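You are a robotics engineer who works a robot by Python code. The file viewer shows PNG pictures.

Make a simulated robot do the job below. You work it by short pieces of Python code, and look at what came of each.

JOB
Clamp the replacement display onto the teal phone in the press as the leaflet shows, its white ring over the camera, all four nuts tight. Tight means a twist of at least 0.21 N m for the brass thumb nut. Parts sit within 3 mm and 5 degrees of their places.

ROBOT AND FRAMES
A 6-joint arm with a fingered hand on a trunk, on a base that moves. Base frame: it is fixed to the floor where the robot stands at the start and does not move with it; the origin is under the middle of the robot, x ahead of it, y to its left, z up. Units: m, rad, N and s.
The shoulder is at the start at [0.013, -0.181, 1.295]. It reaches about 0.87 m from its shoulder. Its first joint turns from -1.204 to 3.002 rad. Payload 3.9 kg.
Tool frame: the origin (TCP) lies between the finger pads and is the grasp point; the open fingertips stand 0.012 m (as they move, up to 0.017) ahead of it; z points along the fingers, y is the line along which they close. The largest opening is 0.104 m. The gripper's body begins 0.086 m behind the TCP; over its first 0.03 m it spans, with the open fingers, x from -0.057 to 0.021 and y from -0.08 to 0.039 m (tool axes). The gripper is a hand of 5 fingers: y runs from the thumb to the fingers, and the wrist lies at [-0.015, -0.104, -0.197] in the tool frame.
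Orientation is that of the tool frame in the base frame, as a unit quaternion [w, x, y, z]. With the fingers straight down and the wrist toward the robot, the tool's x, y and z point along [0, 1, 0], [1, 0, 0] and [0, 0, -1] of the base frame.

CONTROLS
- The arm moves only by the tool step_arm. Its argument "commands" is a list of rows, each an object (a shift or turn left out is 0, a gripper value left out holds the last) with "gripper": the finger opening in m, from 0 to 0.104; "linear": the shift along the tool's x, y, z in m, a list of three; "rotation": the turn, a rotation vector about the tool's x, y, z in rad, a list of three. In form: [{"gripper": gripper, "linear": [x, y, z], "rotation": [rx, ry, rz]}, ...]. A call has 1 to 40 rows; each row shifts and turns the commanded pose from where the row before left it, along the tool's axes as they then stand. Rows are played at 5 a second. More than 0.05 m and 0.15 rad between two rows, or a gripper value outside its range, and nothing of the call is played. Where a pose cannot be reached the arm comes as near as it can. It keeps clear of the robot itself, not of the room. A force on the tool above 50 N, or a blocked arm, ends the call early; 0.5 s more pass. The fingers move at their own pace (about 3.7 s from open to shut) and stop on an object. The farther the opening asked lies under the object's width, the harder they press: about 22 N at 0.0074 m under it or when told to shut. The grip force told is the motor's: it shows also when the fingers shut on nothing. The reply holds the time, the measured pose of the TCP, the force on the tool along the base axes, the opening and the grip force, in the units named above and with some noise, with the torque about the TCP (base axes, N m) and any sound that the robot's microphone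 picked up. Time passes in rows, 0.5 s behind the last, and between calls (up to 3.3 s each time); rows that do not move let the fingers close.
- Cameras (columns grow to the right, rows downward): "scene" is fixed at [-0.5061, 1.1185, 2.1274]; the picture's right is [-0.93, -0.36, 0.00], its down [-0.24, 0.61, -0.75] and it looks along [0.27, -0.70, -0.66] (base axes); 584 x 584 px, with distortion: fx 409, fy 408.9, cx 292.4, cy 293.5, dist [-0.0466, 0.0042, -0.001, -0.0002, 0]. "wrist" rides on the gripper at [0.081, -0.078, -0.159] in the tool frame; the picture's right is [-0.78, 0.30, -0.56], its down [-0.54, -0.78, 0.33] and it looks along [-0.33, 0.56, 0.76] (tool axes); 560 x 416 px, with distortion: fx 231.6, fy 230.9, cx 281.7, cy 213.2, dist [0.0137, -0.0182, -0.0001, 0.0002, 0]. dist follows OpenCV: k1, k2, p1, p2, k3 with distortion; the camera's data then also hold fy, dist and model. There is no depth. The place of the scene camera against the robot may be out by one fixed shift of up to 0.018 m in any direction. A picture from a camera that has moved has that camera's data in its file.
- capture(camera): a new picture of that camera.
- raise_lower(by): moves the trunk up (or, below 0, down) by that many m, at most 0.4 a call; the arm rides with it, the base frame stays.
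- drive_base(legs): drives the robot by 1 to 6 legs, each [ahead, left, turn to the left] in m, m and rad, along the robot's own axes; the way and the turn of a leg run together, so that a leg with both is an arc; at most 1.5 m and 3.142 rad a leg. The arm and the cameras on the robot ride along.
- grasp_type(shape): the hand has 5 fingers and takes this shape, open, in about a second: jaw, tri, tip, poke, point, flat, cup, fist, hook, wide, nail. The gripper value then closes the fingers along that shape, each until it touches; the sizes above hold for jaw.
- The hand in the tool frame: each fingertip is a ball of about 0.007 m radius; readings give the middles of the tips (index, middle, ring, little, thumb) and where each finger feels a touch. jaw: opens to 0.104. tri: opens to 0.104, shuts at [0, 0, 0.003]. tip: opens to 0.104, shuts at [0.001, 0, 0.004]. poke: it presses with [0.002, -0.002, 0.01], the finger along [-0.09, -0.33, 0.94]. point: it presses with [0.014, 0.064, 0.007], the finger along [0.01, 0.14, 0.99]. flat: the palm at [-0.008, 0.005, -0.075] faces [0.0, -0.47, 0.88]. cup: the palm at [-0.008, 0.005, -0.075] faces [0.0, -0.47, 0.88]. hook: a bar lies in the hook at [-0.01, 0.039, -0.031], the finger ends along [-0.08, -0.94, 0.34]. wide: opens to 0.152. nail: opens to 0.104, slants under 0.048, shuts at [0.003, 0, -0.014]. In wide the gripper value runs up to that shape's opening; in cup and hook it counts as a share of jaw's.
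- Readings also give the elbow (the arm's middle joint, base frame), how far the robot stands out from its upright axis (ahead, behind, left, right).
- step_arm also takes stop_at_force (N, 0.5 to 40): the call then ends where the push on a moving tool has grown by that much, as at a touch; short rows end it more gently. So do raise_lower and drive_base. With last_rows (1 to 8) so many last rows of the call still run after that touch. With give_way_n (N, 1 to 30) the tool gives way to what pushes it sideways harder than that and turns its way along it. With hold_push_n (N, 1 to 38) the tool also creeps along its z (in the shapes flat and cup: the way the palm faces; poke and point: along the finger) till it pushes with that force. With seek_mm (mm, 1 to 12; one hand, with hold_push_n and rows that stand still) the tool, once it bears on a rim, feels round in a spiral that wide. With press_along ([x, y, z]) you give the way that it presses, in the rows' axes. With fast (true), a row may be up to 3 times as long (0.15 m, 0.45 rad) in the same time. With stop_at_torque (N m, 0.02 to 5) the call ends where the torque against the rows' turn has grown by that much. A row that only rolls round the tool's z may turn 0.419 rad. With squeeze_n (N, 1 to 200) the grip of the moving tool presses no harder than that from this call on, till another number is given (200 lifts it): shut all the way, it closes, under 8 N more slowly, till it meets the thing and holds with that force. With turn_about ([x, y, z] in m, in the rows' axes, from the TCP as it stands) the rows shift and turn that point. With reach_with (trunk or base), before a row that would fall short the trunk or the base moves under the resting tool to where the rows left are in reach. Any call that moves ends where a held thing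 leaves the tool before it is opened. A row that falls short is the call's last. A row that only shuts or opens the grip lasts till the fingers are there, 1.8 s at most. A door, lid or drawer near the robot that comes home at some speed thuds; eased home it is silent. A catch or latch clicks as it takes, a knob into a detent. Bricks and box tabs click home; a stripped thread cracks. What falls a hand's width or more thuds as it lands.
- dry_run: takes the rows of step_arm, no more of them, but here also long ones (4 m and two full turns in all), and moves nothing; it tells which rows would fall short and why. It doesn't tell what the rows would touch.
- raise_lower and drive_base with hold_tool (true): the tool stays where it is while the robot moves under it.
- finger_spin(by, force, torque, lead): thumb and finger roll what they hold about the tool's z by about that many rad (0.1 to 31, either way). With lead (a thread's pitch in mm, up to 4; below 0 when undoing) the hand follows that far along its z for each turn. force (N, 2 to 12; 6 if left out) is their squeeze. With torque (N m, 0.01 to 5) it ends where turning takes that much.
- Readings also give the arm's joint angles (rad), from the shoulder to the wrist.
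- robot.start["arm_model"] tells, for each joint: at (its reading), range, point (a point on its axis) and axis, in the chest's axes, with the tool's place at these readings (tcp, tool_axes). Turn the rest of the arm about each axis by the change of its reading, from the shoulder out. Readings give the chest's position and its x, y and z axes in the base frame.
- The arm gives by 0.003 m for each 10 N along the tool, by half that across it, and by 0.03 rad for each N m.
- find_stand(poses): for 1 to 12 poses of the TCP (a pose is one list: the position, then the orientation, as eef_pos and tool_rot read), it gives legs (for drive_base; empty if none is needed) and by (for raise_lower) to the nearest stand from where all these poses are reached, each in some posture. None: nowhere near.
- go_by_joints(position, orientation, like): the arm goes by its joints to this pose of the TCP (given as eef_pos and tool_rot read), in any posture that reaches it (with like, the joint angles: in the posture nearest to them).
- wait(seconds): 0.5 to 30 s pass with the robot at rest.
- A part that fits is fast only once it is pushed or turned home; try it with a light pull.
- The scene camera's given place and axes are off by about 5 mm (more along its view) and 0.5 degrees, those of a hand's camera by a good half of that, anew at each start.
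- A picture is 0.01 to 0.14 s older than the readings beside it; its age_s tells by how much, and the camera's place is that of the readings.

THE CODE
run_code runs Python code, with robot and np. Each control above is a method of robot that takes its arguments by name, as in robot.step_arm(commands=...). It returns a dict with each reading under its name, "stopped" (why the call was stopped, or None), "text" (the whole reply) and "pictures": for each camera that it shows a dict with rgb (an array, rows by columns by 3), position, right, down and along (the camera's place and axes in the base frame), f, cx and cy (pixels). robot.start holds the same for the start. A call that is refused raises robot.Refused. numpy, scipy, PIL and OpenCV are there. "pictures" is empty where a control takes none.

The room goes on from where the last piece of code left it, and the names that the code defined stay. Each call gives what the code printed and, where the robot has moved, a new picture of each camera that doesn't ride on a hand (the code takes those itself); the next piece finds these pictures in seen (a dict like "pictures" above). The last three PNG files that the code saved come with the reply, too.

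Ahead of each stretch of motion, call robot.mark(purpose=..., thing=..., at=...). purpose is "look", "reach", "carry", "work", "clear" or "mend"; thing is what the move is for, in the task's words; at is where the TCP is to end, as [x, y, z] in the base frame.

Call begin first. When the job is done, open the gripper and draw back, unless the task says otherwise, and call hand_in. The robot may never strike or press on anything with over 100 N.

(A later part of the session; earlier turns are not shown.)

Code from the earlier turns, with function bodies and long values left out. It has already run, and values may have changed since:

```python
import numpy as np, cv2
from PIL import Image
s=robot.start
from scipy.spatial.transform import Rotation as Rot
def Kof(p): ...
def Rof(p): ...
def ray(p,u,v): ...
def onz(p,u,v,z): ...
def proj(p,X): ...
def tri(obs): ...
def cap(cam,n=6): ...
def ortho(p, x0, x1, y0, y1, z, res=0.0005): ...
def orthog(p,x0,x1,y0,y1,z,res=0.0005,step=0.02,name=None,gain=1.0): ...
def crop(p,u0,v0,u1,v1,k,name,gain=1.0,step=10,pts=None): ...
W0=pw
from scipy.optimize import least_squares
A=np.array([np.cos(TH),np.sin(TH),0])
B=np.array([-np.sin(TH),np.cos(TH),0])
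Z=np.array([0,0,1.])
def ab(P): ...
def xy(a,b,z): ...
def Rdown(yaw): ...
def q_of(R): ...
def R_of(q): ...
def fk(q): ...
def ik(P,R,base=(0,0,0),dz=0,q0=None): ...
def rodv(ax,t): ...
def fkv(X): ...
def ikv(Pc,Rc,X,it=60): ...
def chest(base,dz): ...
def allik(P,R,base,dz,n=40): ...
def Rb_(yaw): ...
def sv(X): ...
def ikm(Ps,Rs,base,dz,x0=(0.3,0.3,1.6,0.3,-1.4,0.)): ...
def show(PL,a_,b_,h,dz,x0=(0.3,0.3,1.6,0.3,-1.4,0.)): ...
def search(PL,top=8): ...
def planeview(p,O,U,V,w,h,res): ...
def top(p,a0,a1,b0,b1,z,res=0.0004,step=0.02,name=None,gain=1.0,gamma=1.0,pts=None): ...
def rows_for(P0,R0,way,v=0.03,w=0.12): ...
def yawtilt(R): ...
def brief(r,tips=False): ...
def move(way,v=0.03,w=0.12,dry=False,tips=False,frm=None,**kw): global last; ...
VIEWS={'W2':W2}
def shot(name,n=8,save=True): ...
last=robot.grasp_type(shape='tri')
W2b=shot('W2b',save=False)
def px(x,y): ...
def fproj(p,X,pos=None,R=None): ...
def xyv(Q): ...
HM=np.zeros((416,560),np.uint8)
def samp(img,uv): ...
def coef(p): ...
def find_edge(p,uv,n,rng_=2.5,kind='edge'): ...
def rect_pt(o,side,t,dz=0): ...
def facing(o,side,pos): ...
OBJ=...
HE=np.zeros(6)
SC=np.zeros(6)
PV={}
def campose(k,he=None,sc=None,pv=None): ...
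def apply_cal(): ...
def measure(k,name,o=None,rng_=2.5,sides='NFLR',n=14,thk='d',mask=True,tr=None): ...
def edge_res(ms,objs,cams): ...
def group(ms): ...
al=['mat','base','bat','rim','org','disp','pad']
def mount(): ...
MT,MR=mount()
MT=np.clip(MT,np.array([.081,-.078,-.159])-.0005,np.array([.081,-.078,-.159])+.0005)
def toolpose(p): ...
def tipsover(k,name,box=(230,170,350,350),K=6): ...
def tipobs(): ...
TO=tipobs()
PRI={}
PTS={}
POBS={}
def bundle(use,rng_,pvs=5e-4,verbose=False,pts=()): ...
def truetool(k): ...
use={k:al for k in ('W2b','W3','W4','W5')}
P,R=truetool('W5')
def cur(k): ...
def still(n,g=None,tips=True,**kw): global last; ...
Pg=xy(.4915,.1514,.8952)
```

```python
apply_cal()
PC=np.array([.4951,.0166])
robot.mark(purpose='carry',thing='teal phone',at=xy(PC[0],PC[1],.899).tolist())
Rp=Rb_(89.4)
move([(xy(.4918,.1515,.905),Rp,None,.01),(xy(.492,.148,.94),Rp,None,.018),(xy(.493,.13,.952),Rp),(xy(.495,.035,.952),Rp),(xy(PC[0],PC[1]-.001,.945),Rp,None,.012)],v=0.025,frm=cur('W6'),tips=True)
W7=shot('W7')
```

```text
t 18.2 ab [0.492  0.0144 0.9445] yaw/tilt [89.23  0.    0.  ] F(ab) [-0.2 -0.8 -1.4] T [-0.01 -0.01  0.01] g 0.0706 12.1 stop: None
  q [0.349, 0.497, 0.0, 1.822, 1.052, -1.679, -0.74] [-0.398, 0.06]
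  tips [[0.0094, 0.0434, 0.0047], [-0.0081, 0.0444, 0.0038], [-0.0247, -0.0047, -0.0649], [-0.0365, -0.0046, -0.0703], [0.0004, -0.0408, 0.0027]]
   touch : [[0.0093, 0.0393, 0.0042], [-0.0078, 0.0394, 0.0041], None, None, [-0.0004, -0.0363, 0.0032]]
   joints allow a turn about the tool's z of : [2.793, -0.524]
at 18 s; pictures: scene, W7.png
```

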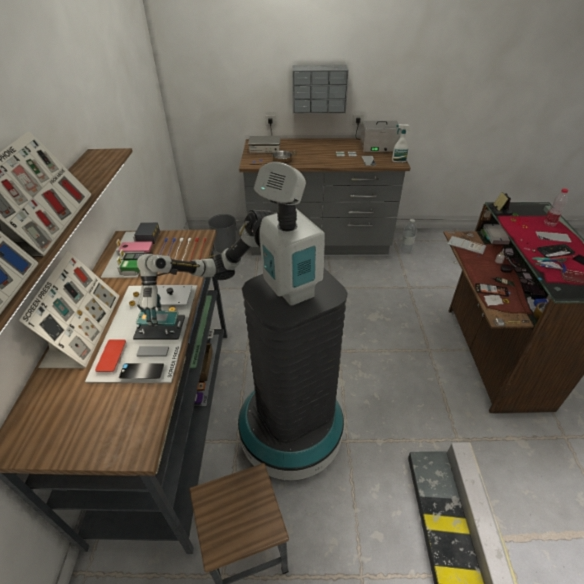

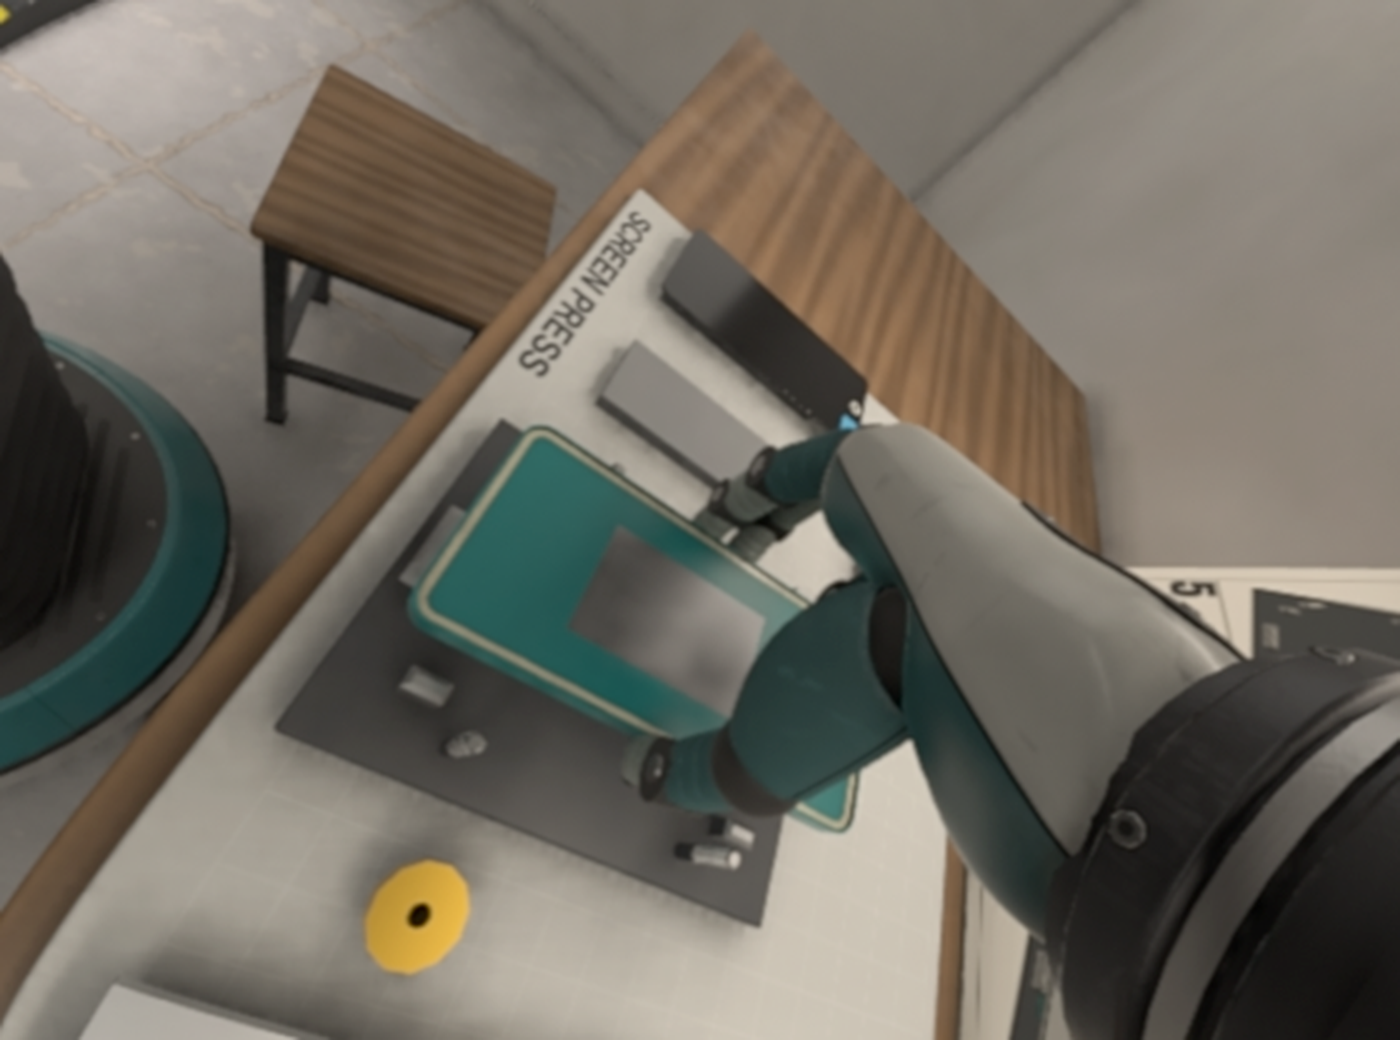

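```python
def polymask(p,polys,base=HM):
    m=base.copy()
    for X in polys: cv2.fillConvexPoly(m,cv2.convexHull(fproj(p,X).round().astype(np.int32)),1)
    p['mask']=m
def boxpts(T,L,Wd,z0,z1): return np.array([T[0]+T[1]@np.array([i*L/2,j*Wd/2,z]) for i in(-1,1) for j in(-1,1) for z in(z0,z1)])
def localize(k,names=('mat','base'),pts={},pvs=6e-4,verbose=True):
    apply_cal();p=VIEWS[k]
    for rg in (2.5,1.3):
        G=group([m for n in names for m in measure(k,n,rng_=rg,n=30)])
        def f(x):
            cams={k:campose(k,pv=x)};rs=edge_res(G,OBJ,cams)
            return np.concatenate([np.sign(r_)*np.sqrt(np.log1p((r_/0.3)**2))*0.3/0.12/np.sqrt(max(len(r_),4)/2) for r_ in rs]+[(fproj(p,xyv(PTS[n]),*cams[k])[0]-uv)/.25 for n,uv in pts.items()]+[x/np.array([pvs]*3+[2*pvs]*3)])
        r=least_squares(f,PV.get(k,np.zeros(6)),x_scale=1e-3);PV[k]=r.x;apply_cal()
    P,R=truetool(k)
    if verbose: print(k,'pv',r.x,' '.join('%s-%s:%.2f(%d)'%(g[1],g[2],np.median(r_),len(r_)) for g,r_ in zip(G,edge_res(G,OBJ,{k:campose(k,pv=r.x)}))),'\n  tool',ab(P),yawtilt(R).round(2))
    return P,R
RAB=np.stack([A,B,Z],1)
def segs_rect(da,db,z,L,Wd,kind='edge',sides='NFLR',tm=(.7,.85)):
    d={'N':([da-L/2,db-tm[0]*Wd/2,z],[da-L/2,db+tm[0]*Wd/2,z]),'F':([da+L/2,db-tm[0]*Wd/2,z],[da+L/2,db+tm[0]*Wd/2,z]),'L':([da-tm[1]*L/2,db+Wd/2,z],[da+tm[1]*L/2,db+Wd/2,z]),'R':([da-tm[1]*L/2,db-Wd/2,z],[da+tm[1]*L/2,db-Wd/2,z])}
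    return [(np.array(d[s_][0]),np.array(d[s_][1]),kind) for s_ in sides]
def Tof(x): return xy(*x[:3]),RAB@Rot.from_rotvec(x[3:6]).as_matrix()
def fitobj(k,segs,x0,sig=(.004,.004,.002,.03,.03,.03),rgs=(4,2.5,1.3),name=None,mask=None,ptobs=()):
    p=VIEWS[k];x0=np.array(x0,float);x=x0.copy();mask=HM if mask is None else mask
    for rg in rgs:
        P,R=Tof(x);ms=[]
        for e0,e1,kind in segs:
            g=[]
            for t in np.linspace(0,1,24):
                X=e0+t*(e1-e0);dd=(e1-e0)*.01;uv=fproj(p,np.array([P+R@X,P+R@(X+dd)]))
                if not(5<uv[0,0]<554 and 5<uv[0,1]<410) or mask[int(uv[0,1]),int(uv[0,0])]: continue
                d=uv[1]-uv[0];d/=np.linalg.norm(d);n=np.array([d[1],-d[0]]);e=find_edge(p,uv[0],n,rg,kind)
                if e is not None: g.append(np.r_[X,e,n])
            ms.append(np.array(g).reshape(-1,7))
        def rs(x):
            P,R=Tof(x);return [((fproj(p,P+g[:,:3]@R.T)-g[:,3:5])*g[:,5:]).sum(1) for g in ms]
        def f(x):
            P,R=Tof(x)
            return np.concatenate([np.sign(r_)*np.sqrt(np.log1p((r_/(rg/4))**2))*(rg/4)/0.12/np.sqrt(max(len(r_),4)/2) for r_ in rs(x)]+[(fproj(p,P+R@np.array(X))[0]-uv)/.2 for X,uv in ptobs]+[(x-x0)/np.array(sig)])
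        r=least_squares(f,x,x_scale=1e-3);x=r.x
    print('obj',x[:3],'deg',np.degrees(x[3:]).round(2),'sd',np.sqrt(np.diag(np.linalg.inv(r.jac.T@r.jac))),[(round(float(np.median(r_)),2),len(r_)) if len(r_) else None for r_ in rs(x)])
    if name:
        P,R=Tof(x);crop(p,140,130,380,370,4,name,gain=1.3,step=20,pts=np.concatenate([P+g[:,:3]@R.T for g in ms]))
    return x
PH=segs_rect(0,0,0,.1563,.0698,'ridge')+segs_rect(-.0072,0,0,.0653,.0403)
apply_cal();P,R=truetool('W7');polymask(W7,[boxpts((P,RAB),.175,.09,-.012,.002)])
P,R=localize('W7',('mat','base','disp'))
xph=fitobj('W7',PH,np.r_[ab(P)+[0,.001,0],0,0,-.01],name='a.png');print(xph[:3]-ab(P))
```

```text
W7 pv [ 0.0003  0.0007  0.0008 -0.0001  0.0005  0.0016] mat-N:0.01(23) mat-F:-0.01(4) mat-L:-0.01(7) base-N:-0.10(30) base-F:-0.01(3) disp-N:0.18(30) disp-F:-0.03(9) disp-L:-0.17(30) disp-R:0.34(2) 
  tool [0.4926 0.0145 0.945 ] [89.23  0.   -0.07]
obj [0.4917 0.0168 0.9437] deg [-0.63 -1.32 -1.  ] sd [0.0001 0.0001 0.0002 0.0039 0.0034 0.0018] [(0.01, 24), (0.02, 4), (-0.01, 16), (-0.02, 14), (-0.06, 24), None, (0.02, 24), (0.05, 19)]
[-0.0009  0.0023 -0.0013]
at 18 s; pictures: a.png
```

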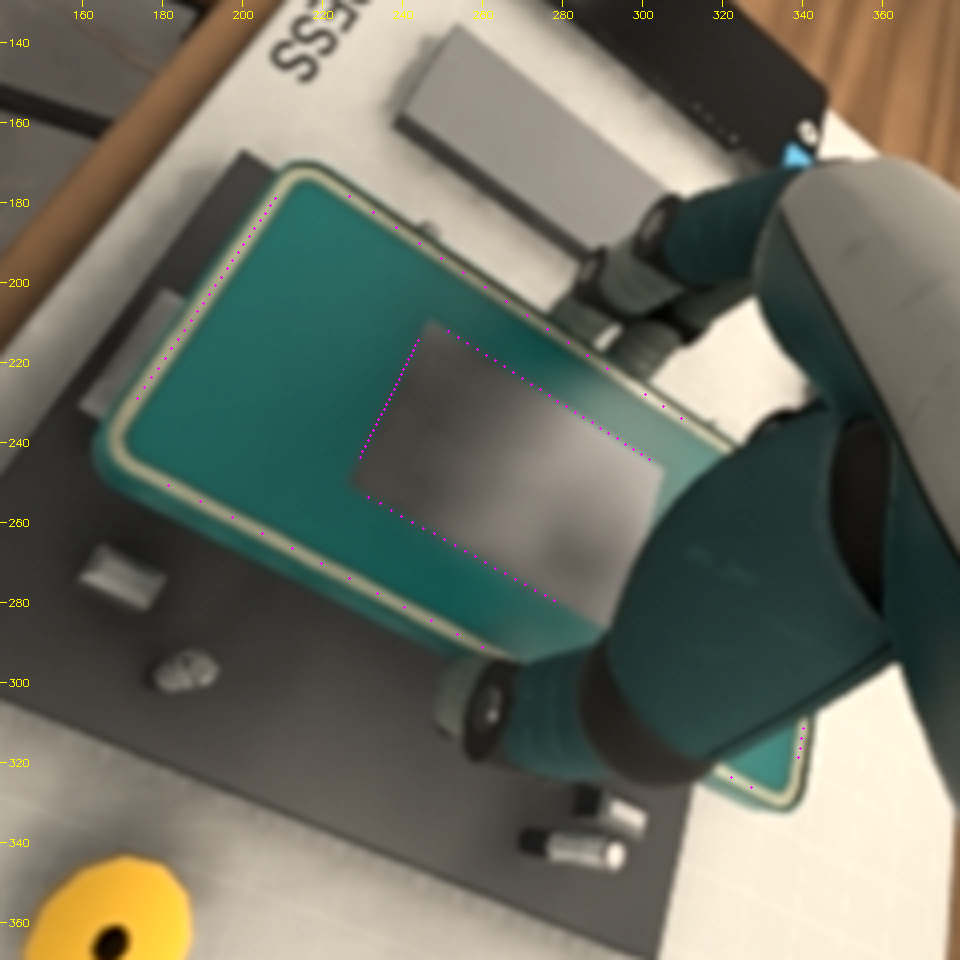

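```python
def tool_for(k,xobj,xtar):
    P,R=truetool(k);Po,Ro=Tof(xobj);Pt,Rt=Tof(np.array(xtar));D=Rt@Ro.T;return Pt+D@(P-Po),D@R
YB=-0.0096
move([tool_for('W7',xph,[PC[0],PC[1],.917,0,0,YB])],v=0.01,frm=cur('W7'))
W8=shot('W8',save=False);apply_cal();P,R=truetool('W8');polymask(W8,[boxpts((P,RAB),.175,.09,-.012,.002)])
P,R=localize('W8',('mat','base','disp'))
xph=fitobj('W8',PH,np.r_[ab(P)+[-.001,.002,-.001],0,0,-.01],name='a.png');print(xph[:3]-ab(P))
```

```text
t 19.4 ab [0.4961 0.0138 0.9185] yaw/tilt [89.8  -1.31  1.07] F(ab) [ 0.1 -0.  -1.5] T [0.   0.   0.02] g 0.0706 12.3 stop: None
  q [0.342, 0.483, 0.0, 1.735, 1.059, -1.635, -0.813] [-0.398, 0.06]
   touch : [[0.0089, 0.0396, 0.004], [-0.0076, 0.0388, 0.0046], None, None, [0.001, -0.0359, 0.0033]]
   joints allow a turn about the tool's z of : [2.793, -0.524]
W8 pv [ 0.0002  0.0005 -0.0001 -0.0027  0.0007  0.0008] mat-N:-0.16(22) mat-F:0.05(3) mat-L:-0.00(15) base-N:-0.21(30) base-F:-0.01(2) base-L:-0.08(8) disp-N:0.16(30) disp-F:0.09(9) disp-L:-0.06(30) disp-R:0.84(4) 
  tool [0.4969 0.0147 0.9175] [89.67 -1.28  0.85]
obj [0.4959 0.017  0.9162] deg [ 0.36 -0.05 -0.59] sd [0.0001 0.0001 0.0002 0.004  0.0034 0.0018] [(-0.0, 24), (0.02, 4), (-0.05, 16), (-0.02, 14), (-0.01, 24), None, (0.05, 24), (0.05, 19)]
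[-0.0009  0.0023 -0.0012]
at 19 s; pictures: scene, a.png
```

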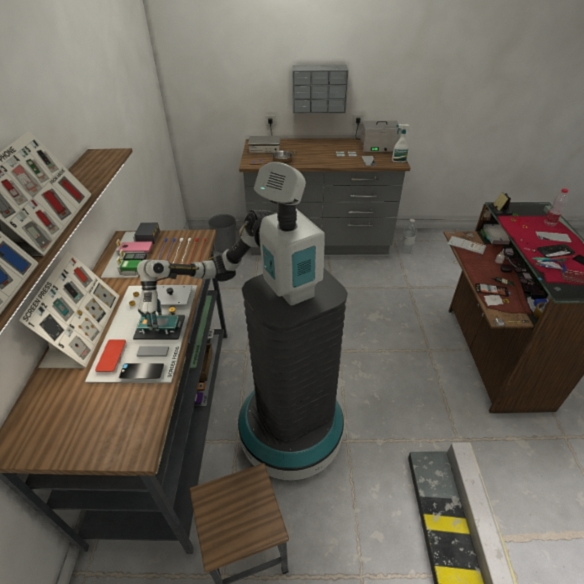

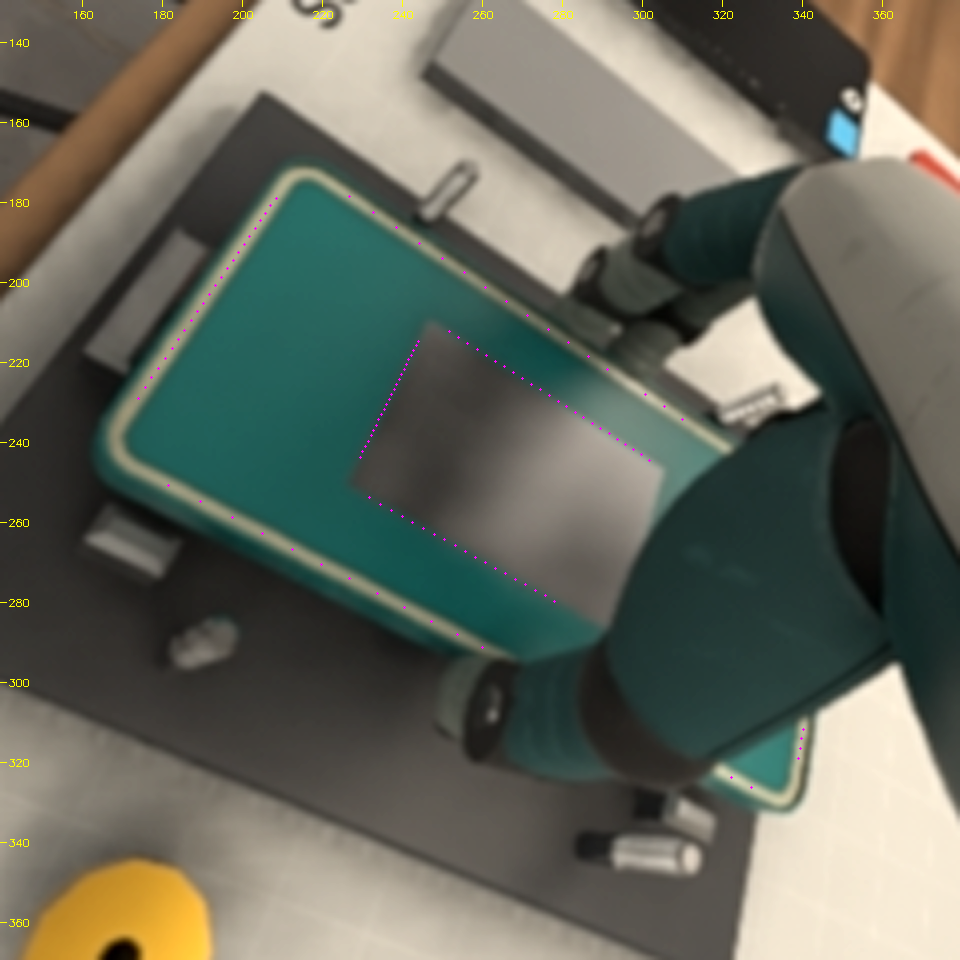

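```python
move([tool_for('W8',xph,[PC[0]+.0002,PC[1],.8955,0.003,0,YB])],v=0.0025,frm=cur('W8'),stop_at_force=4,tips=True)
W9=shot('W9',save=False);apply_cal();P,R=truetool('W9');polymask(W9,[boxpts((P,RAB),.175,.09,-.012,.002)])
P,R=localize('W9',('mat','base','disp'))
xph=fitobj('W9',PH,np.r_[ab(P)+[-.001,.002,-.001],0,0,-.01],name='a.png');print(xph[:3]-ab(P))
```

```text
t 21.6 ab [0.4955 0.0133 0.9036] yaw/tilt [89.92 -1.22  0.93] F(ab) [-1.5  0.4  0.6] T [-0.05 -0.04 -0.02] g 0.0706 12.2 stop: stopped in row 9: the force on the tool changed by as much as was asked; the commanded pose now lies on the row's line, as far along as the tool got
  q [0.332, 0.468, 0.0, 1.707, 1.04, -1.616, -0.845] [-0.398, 0.06]
  tips [[0.0094, 0.0434, 0.0047], [-0.0083, 0.0425, 0.0042], [-0.0247, -0.0047, -0.0649], [-0.0365, -0.0046, -0.0703], [0.0004, -0.0408, 0.0027]]
   touch : [[0.0091, 0.039, 0.0043], [-0.0081, 0.0386, 0.0041], None, None, [-0.0003, -0.0362, 0.003]]
   joints allow a turn about the tool's z of : [2.967, -0.524]
   stopped in row 9 : the force on the tool changed by as much as was asked; the commanded pose now lies on the row's line, as far along as the tool got
W9 pv [ 0.0016 -0.0006 -0.0003 -0.0015  0.0013  0.0009] mat-N:-0.20(21) mat-F:0.00(2) mat-L:0.04(15) base-N:-0.10(30) base-L:-0.10(13) disp-N:0.15(30) disp-F:0.10(9) disp-L:-0.01(30) disp-R:0.92(10) 
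  tool [0.4968 0.0151 0.9032] [89.65 -1.17  0.79]
obj [0.4953 0.0174 0.9022] deg [-0.01 -4.09 -0.66] sd [0.0001 0.0001 0.0002 0.0038 0.0033 0.0017] [(0.02, 24), (0.03, 5), (-0.05, 16), (-0.03, 14), (-0.05, 24), None, (0.03, 24), (0.0, 20)]
[-0.0015  0.0023 -0.001 ]
at 22 s; pictures: scene, a.png
```

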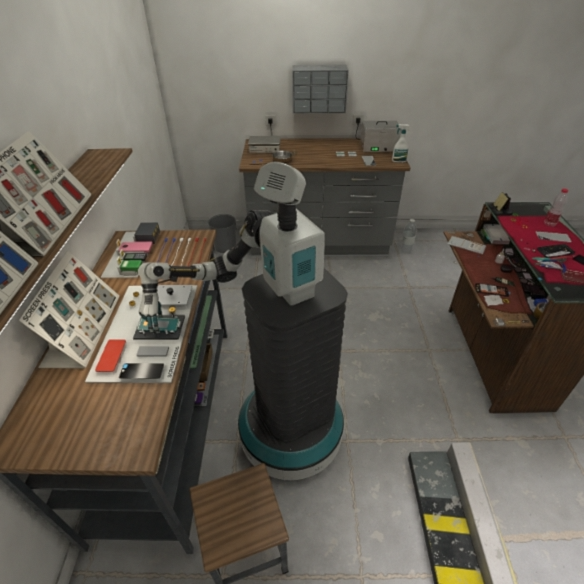

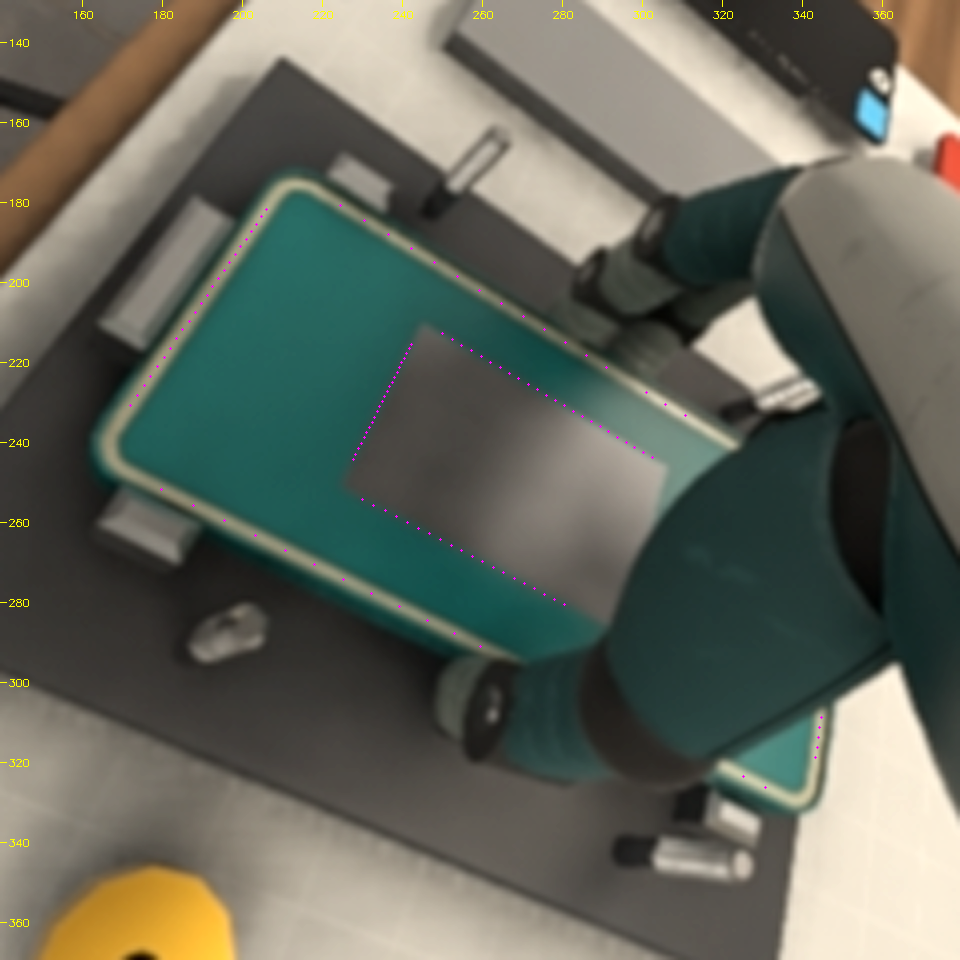

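```python
top(W9,.395,.60,-.06,.09,.897,res=0.00018,name='a.png',gamma=0.65,step=0.01)
top(W2b,.395,.60,-.06,.09,.903,res=0.00018,name='b.png',gamma=0.65,step=0.01)
```

```text
at 22 s; pictures: a.png, b.png
```

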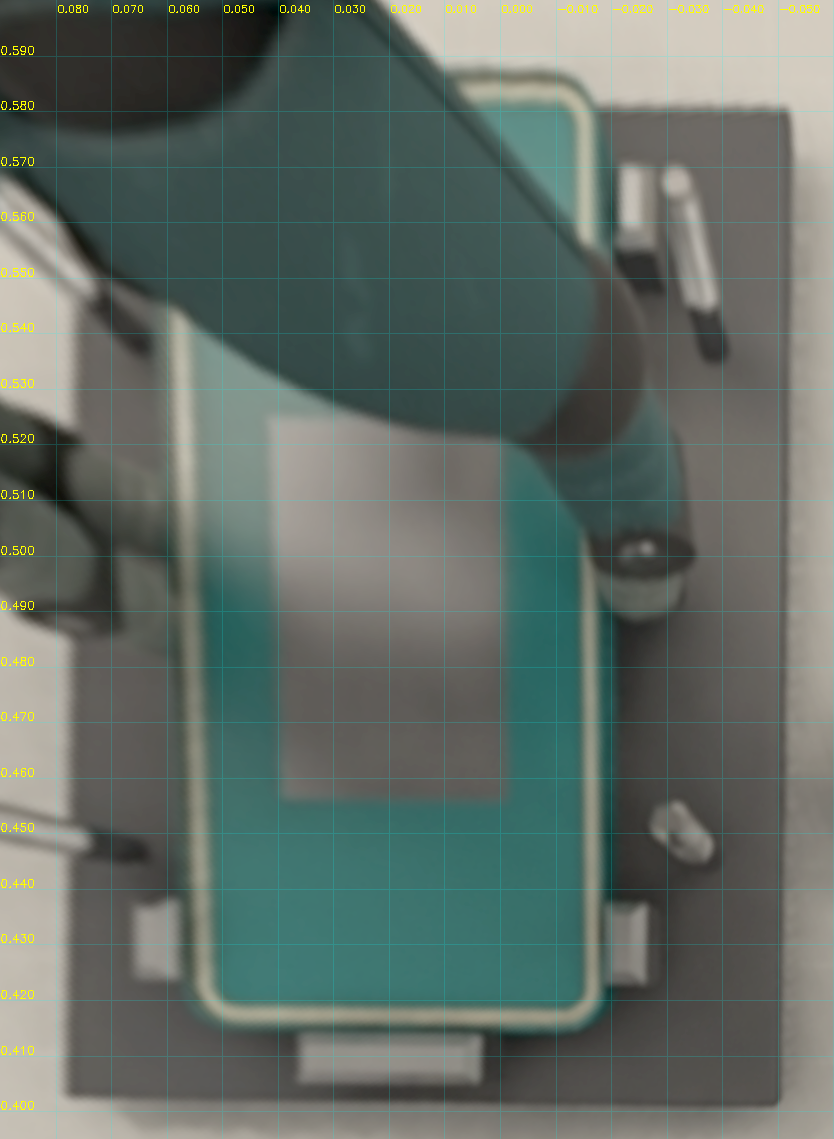

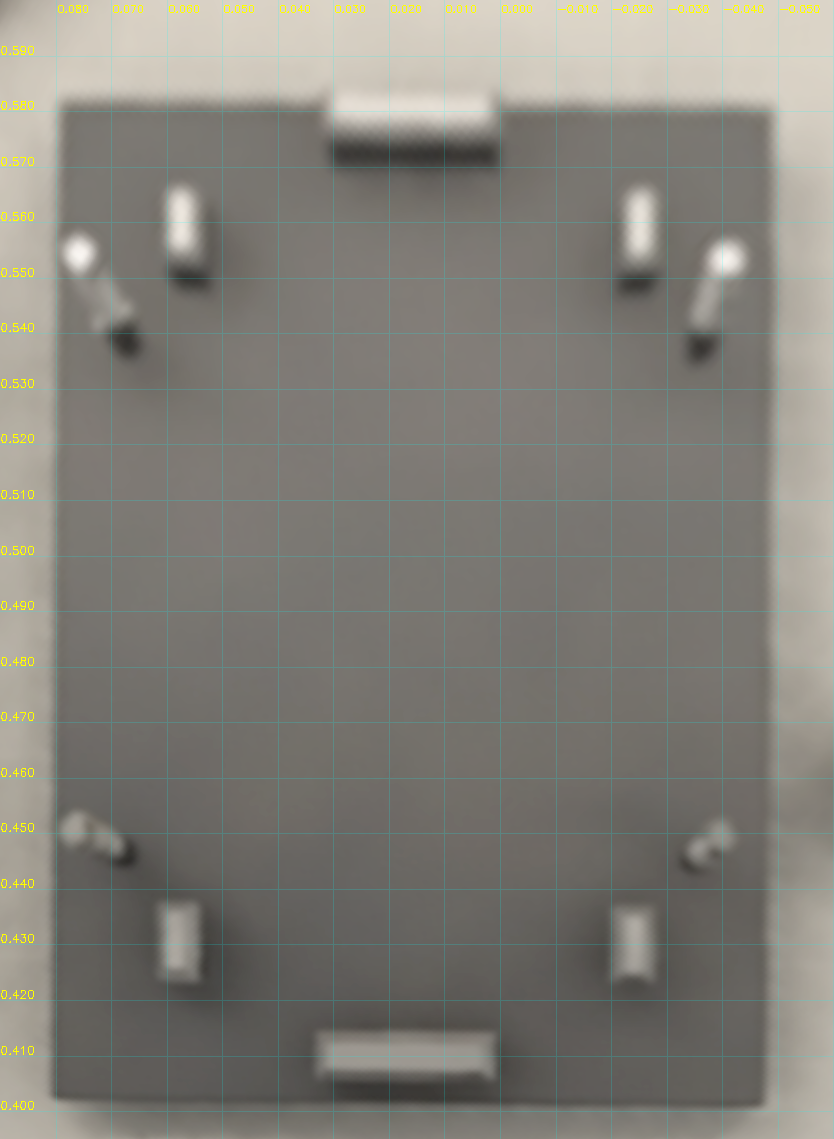

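```python
w1=tool_for('W9',xph,[xph[0]-.001,xph[1]-.0007,.902,0,xph[4]+.01,YB])
w2=tool_for('W9',xph,[xph[0]-.0008,xph[1]-.0007,.896,0,xph[4]+.04,YB])
move([w1,w2],v=0.0015,frm=cur('W9'),stop_at_force=5,tips=True)
def phone_look(k):
    p=shot(k,save=False);apply_cal();P,R=truetool(k);polymask(p,[boxpts((P,RAB),.175,.09,-.012,.002)])
    P,R=localize(k,('mat','base','disp'))
    return fitobj(k,PH,np.r_[ab(P)+[-.001,.002,-.001],0,0,-.01],name='a.png')
xph=phone_look('W10')
```

```text
t 23.2 ab [0.4956 0.013  0.9019] yaw/tilt [89.68 -2.5   0.95] F(ab) [-1.   0.6  0.1] T [ 0.03 -0.   -0.03] g 0.0703 11.8 stop: stopped in row 5: the force on the tool changed by as much as was asked; the commanded pose now lies on the row's line, as far along as the tool got
  q [0.34, 0.469, 0.0, 1.689, 1.054, -1.625, -0.841] [-0.398, 0.06]
  tips [[0.0094, 0.0434, 0.0047], [-0.0089, 0.044, 0.0041], [-0.0252, -0.0045, -0.0662], [-0.0365, -0.0046, -0.0703], [0.0004, -0.0408, 0.0027]]
   touch : [[0.0088, 0.0386, 0.0041], [-0.0084, 0.0389, 0.0037], None, None, [-0.0001, -0.0361, 0.0031]]
   joints allow a turn about the tool's z of : [2.967, -0.524]
   stopped in row 5 : the force on the tool changed by as much as was asked; the commanded pose now lies on the row's line, as far along as the tool got
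W10 pv [ 0.0001 -0.0001  0.0009 -0.0033 -0.0011  0.0023] mat-N:-0.14(21) mat-L:0.08(15) base-N:-0.13(30) base-L:-0.14(13) disp-N:0.29(30) disp-F:0.05(9) disp-L:-0.00(30) disp-R:0.96(8) 
  tool [0.4961 0.014  0.9026] [89.65 -2.5   0.8 ]
obj [0.4952 0.0164 0.9015] deg [ 0.18  0.39 -0.47] sd [0.0001 0.0001 0.0002 0.004  0.0033 0.0018] [(0.01, 24), (-0.0, 5), (-0.04, 16), (-0.0, 14), (-0.05, 24), None, (0.05, 24), (0.05, 19)]
at 23 s; pictures: scene, a.png
```

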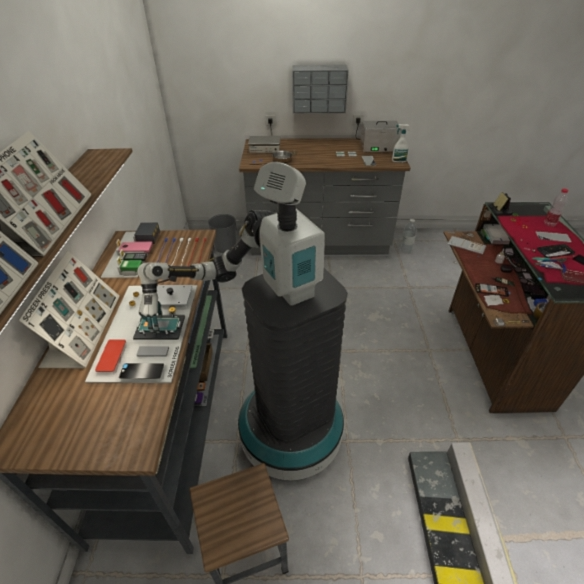

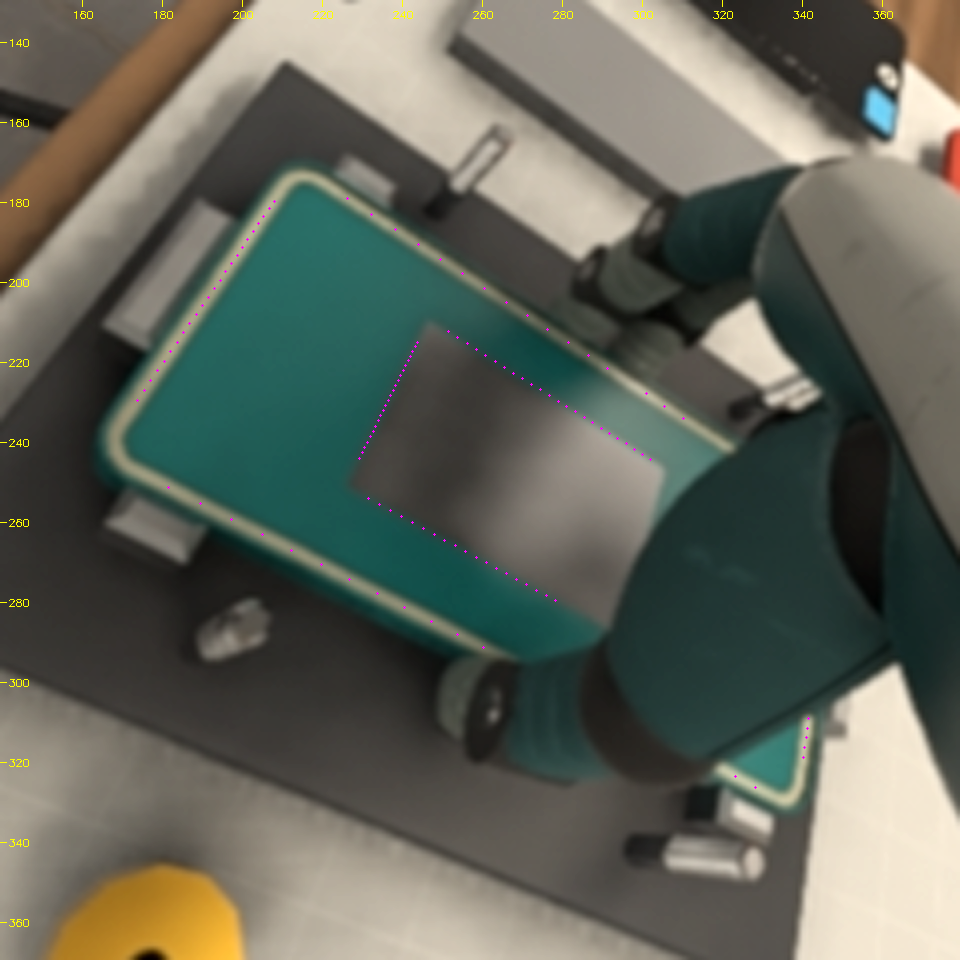

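```python
robot.mark(purpose='clear',thing='teal phone',at=xy(.496,.015,.945).tolist())
P,R=cur('W10')
move([(P,R,0.086),(P+Z*.006,R,None,.006),(xy(.497,.016,.948),Rb_(89.5),None,.015)],frm=(P,R),tips=True)
p=shot('W11',save=False);apply_cal();polymask(p,[boxpts((xy(*PC,.898),RAB),.175,.09,-.012,.006)])
localize('W11',('mat','base','disp'))
xph=fitobj('W11',PH,[PC[0],PC[1],.898,0,0,-.01],name='a.png')
```

```text
t 25.3 ab [0.4974 0.0157 0.9483] yaw/tilt [89.71 -0.52 -0.25] F(ab) [ 0.  -0.5 -0.7] T [0.01 0.01 0.  ] g 0.086 0.0 stop: None
  q [0.379, 0.489, 0.0, 1.794, 1.051, -1.7, -0.749] [-0.398, 0.06]
  tips [[0.008, 0.0503, 0.0039], [-0.0086, 0.0501, 0.005], [-0.0252, -0.0067, -0.0552], [-0.0355, -0.0082, -0.0625], [0.0011, -0.0508, 0.003]]
   joints allow a turn about the tool's z of : [2.793, -0.524]
W11 pv [ 0.001   0.0003  0.0003 -0.0008  0.0015  0.0006] mat-N:-0.09(22) mat-F:-0.00(4) mat-L:0.07(6) base-N:-0.10(30) base-F:-0.03(2) base-L:-0.02(26) disp-N:0.14(30) disp-F:0.06(9) disp-L:-0.05(30) 
  tool [0.4976 0.0173 0.9481] [89.52 -0.41 -0.26]
obj [0.495  0.0167 0.8966] deg [ 0.3   0.05 -0.66] sd [0.0001 0.0001 0.0003 0.0056 0.0057 0.0022] [(-0.0, 24), None, (-0.05, 20), (0.05, 15), (-0.05, 24), (0.0, 24), (0.05, 24), (-0.1, 24)]
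at 25 s; pictures: scene, a.png
```

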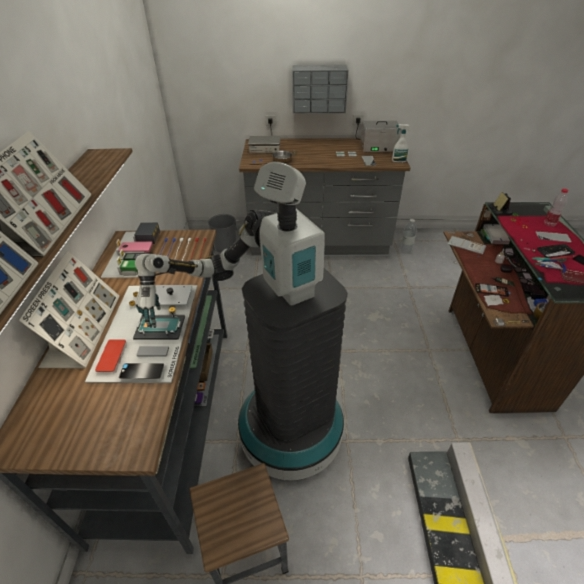

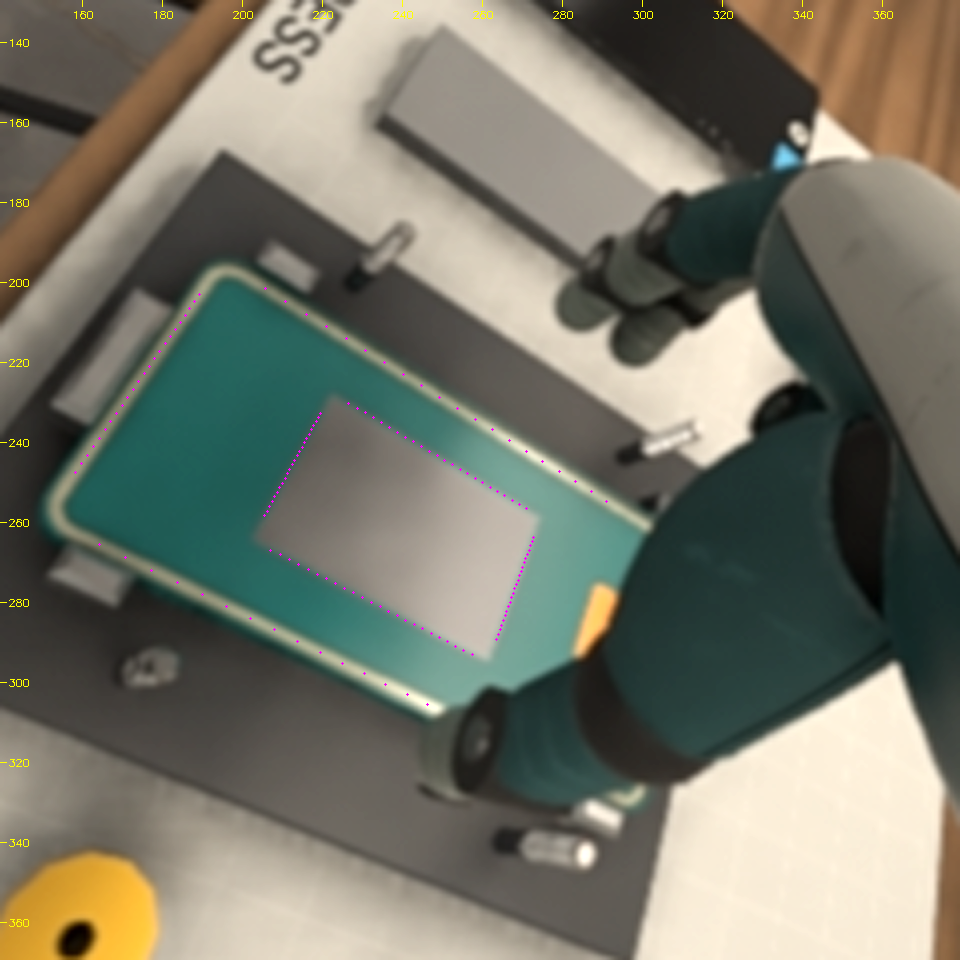

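```python
robot.mark(purpose='reach',thing='replacement display',at=xy(.5085,.2526,.892).tolist())
Rp=Rb_(89.45)
move([(xy(.505,.20,.948),Rp,0.088,.037),(xy(.507,.24,.938),Rp),(xy(.5075,.2515,.917),Rp,None,.013)],frm=cur('W11'),tips=True)
p=shot('W12');localize('W12',('mat',))
crop(VIEWS['W10'],230,70,380,190,8,'a.png',gain=2.0)
crop(p,150,150,350,350,6,'b.png',gain=2.0)
```

```text
t 27.7 ab [0.5067 0.2493 0.9168] yaw/tilt [89.7  -0.07  0.25] F(ab) [-0.2  0.8 -0.2] T [-0.   -0.01  0.03] g 0.0877 0.0 stop: None
  q [0.723, -0.129, 0.0, 1.215, 0.431, -1.548, -0.916] [-0.398, 0.06]
  tips [[0.0093, 0.0511, 0.0048], [-0.0083, 0.0511, 0.0038], [-0.0252, -0.0067, -0.0552], [-0.0355, -0.0082, -0.0625], [0.0004, -0.0524, 0.0032]]
   joints allow a turn about the tool's z of : [0.524, -0.698]
W12 pv [-0.0004 -0.0008 -0.0009 -0.0003 -0.0001  0.0009] mat-N:-0.01(8) mat-F:0.05(3) mat-L:0.04(15) 
  tool [0.5063 0.2495 0.9165] [89.78 -0.03  0.18]
at 28 s; pictures: scene, W12.png, a.png, b.png
```

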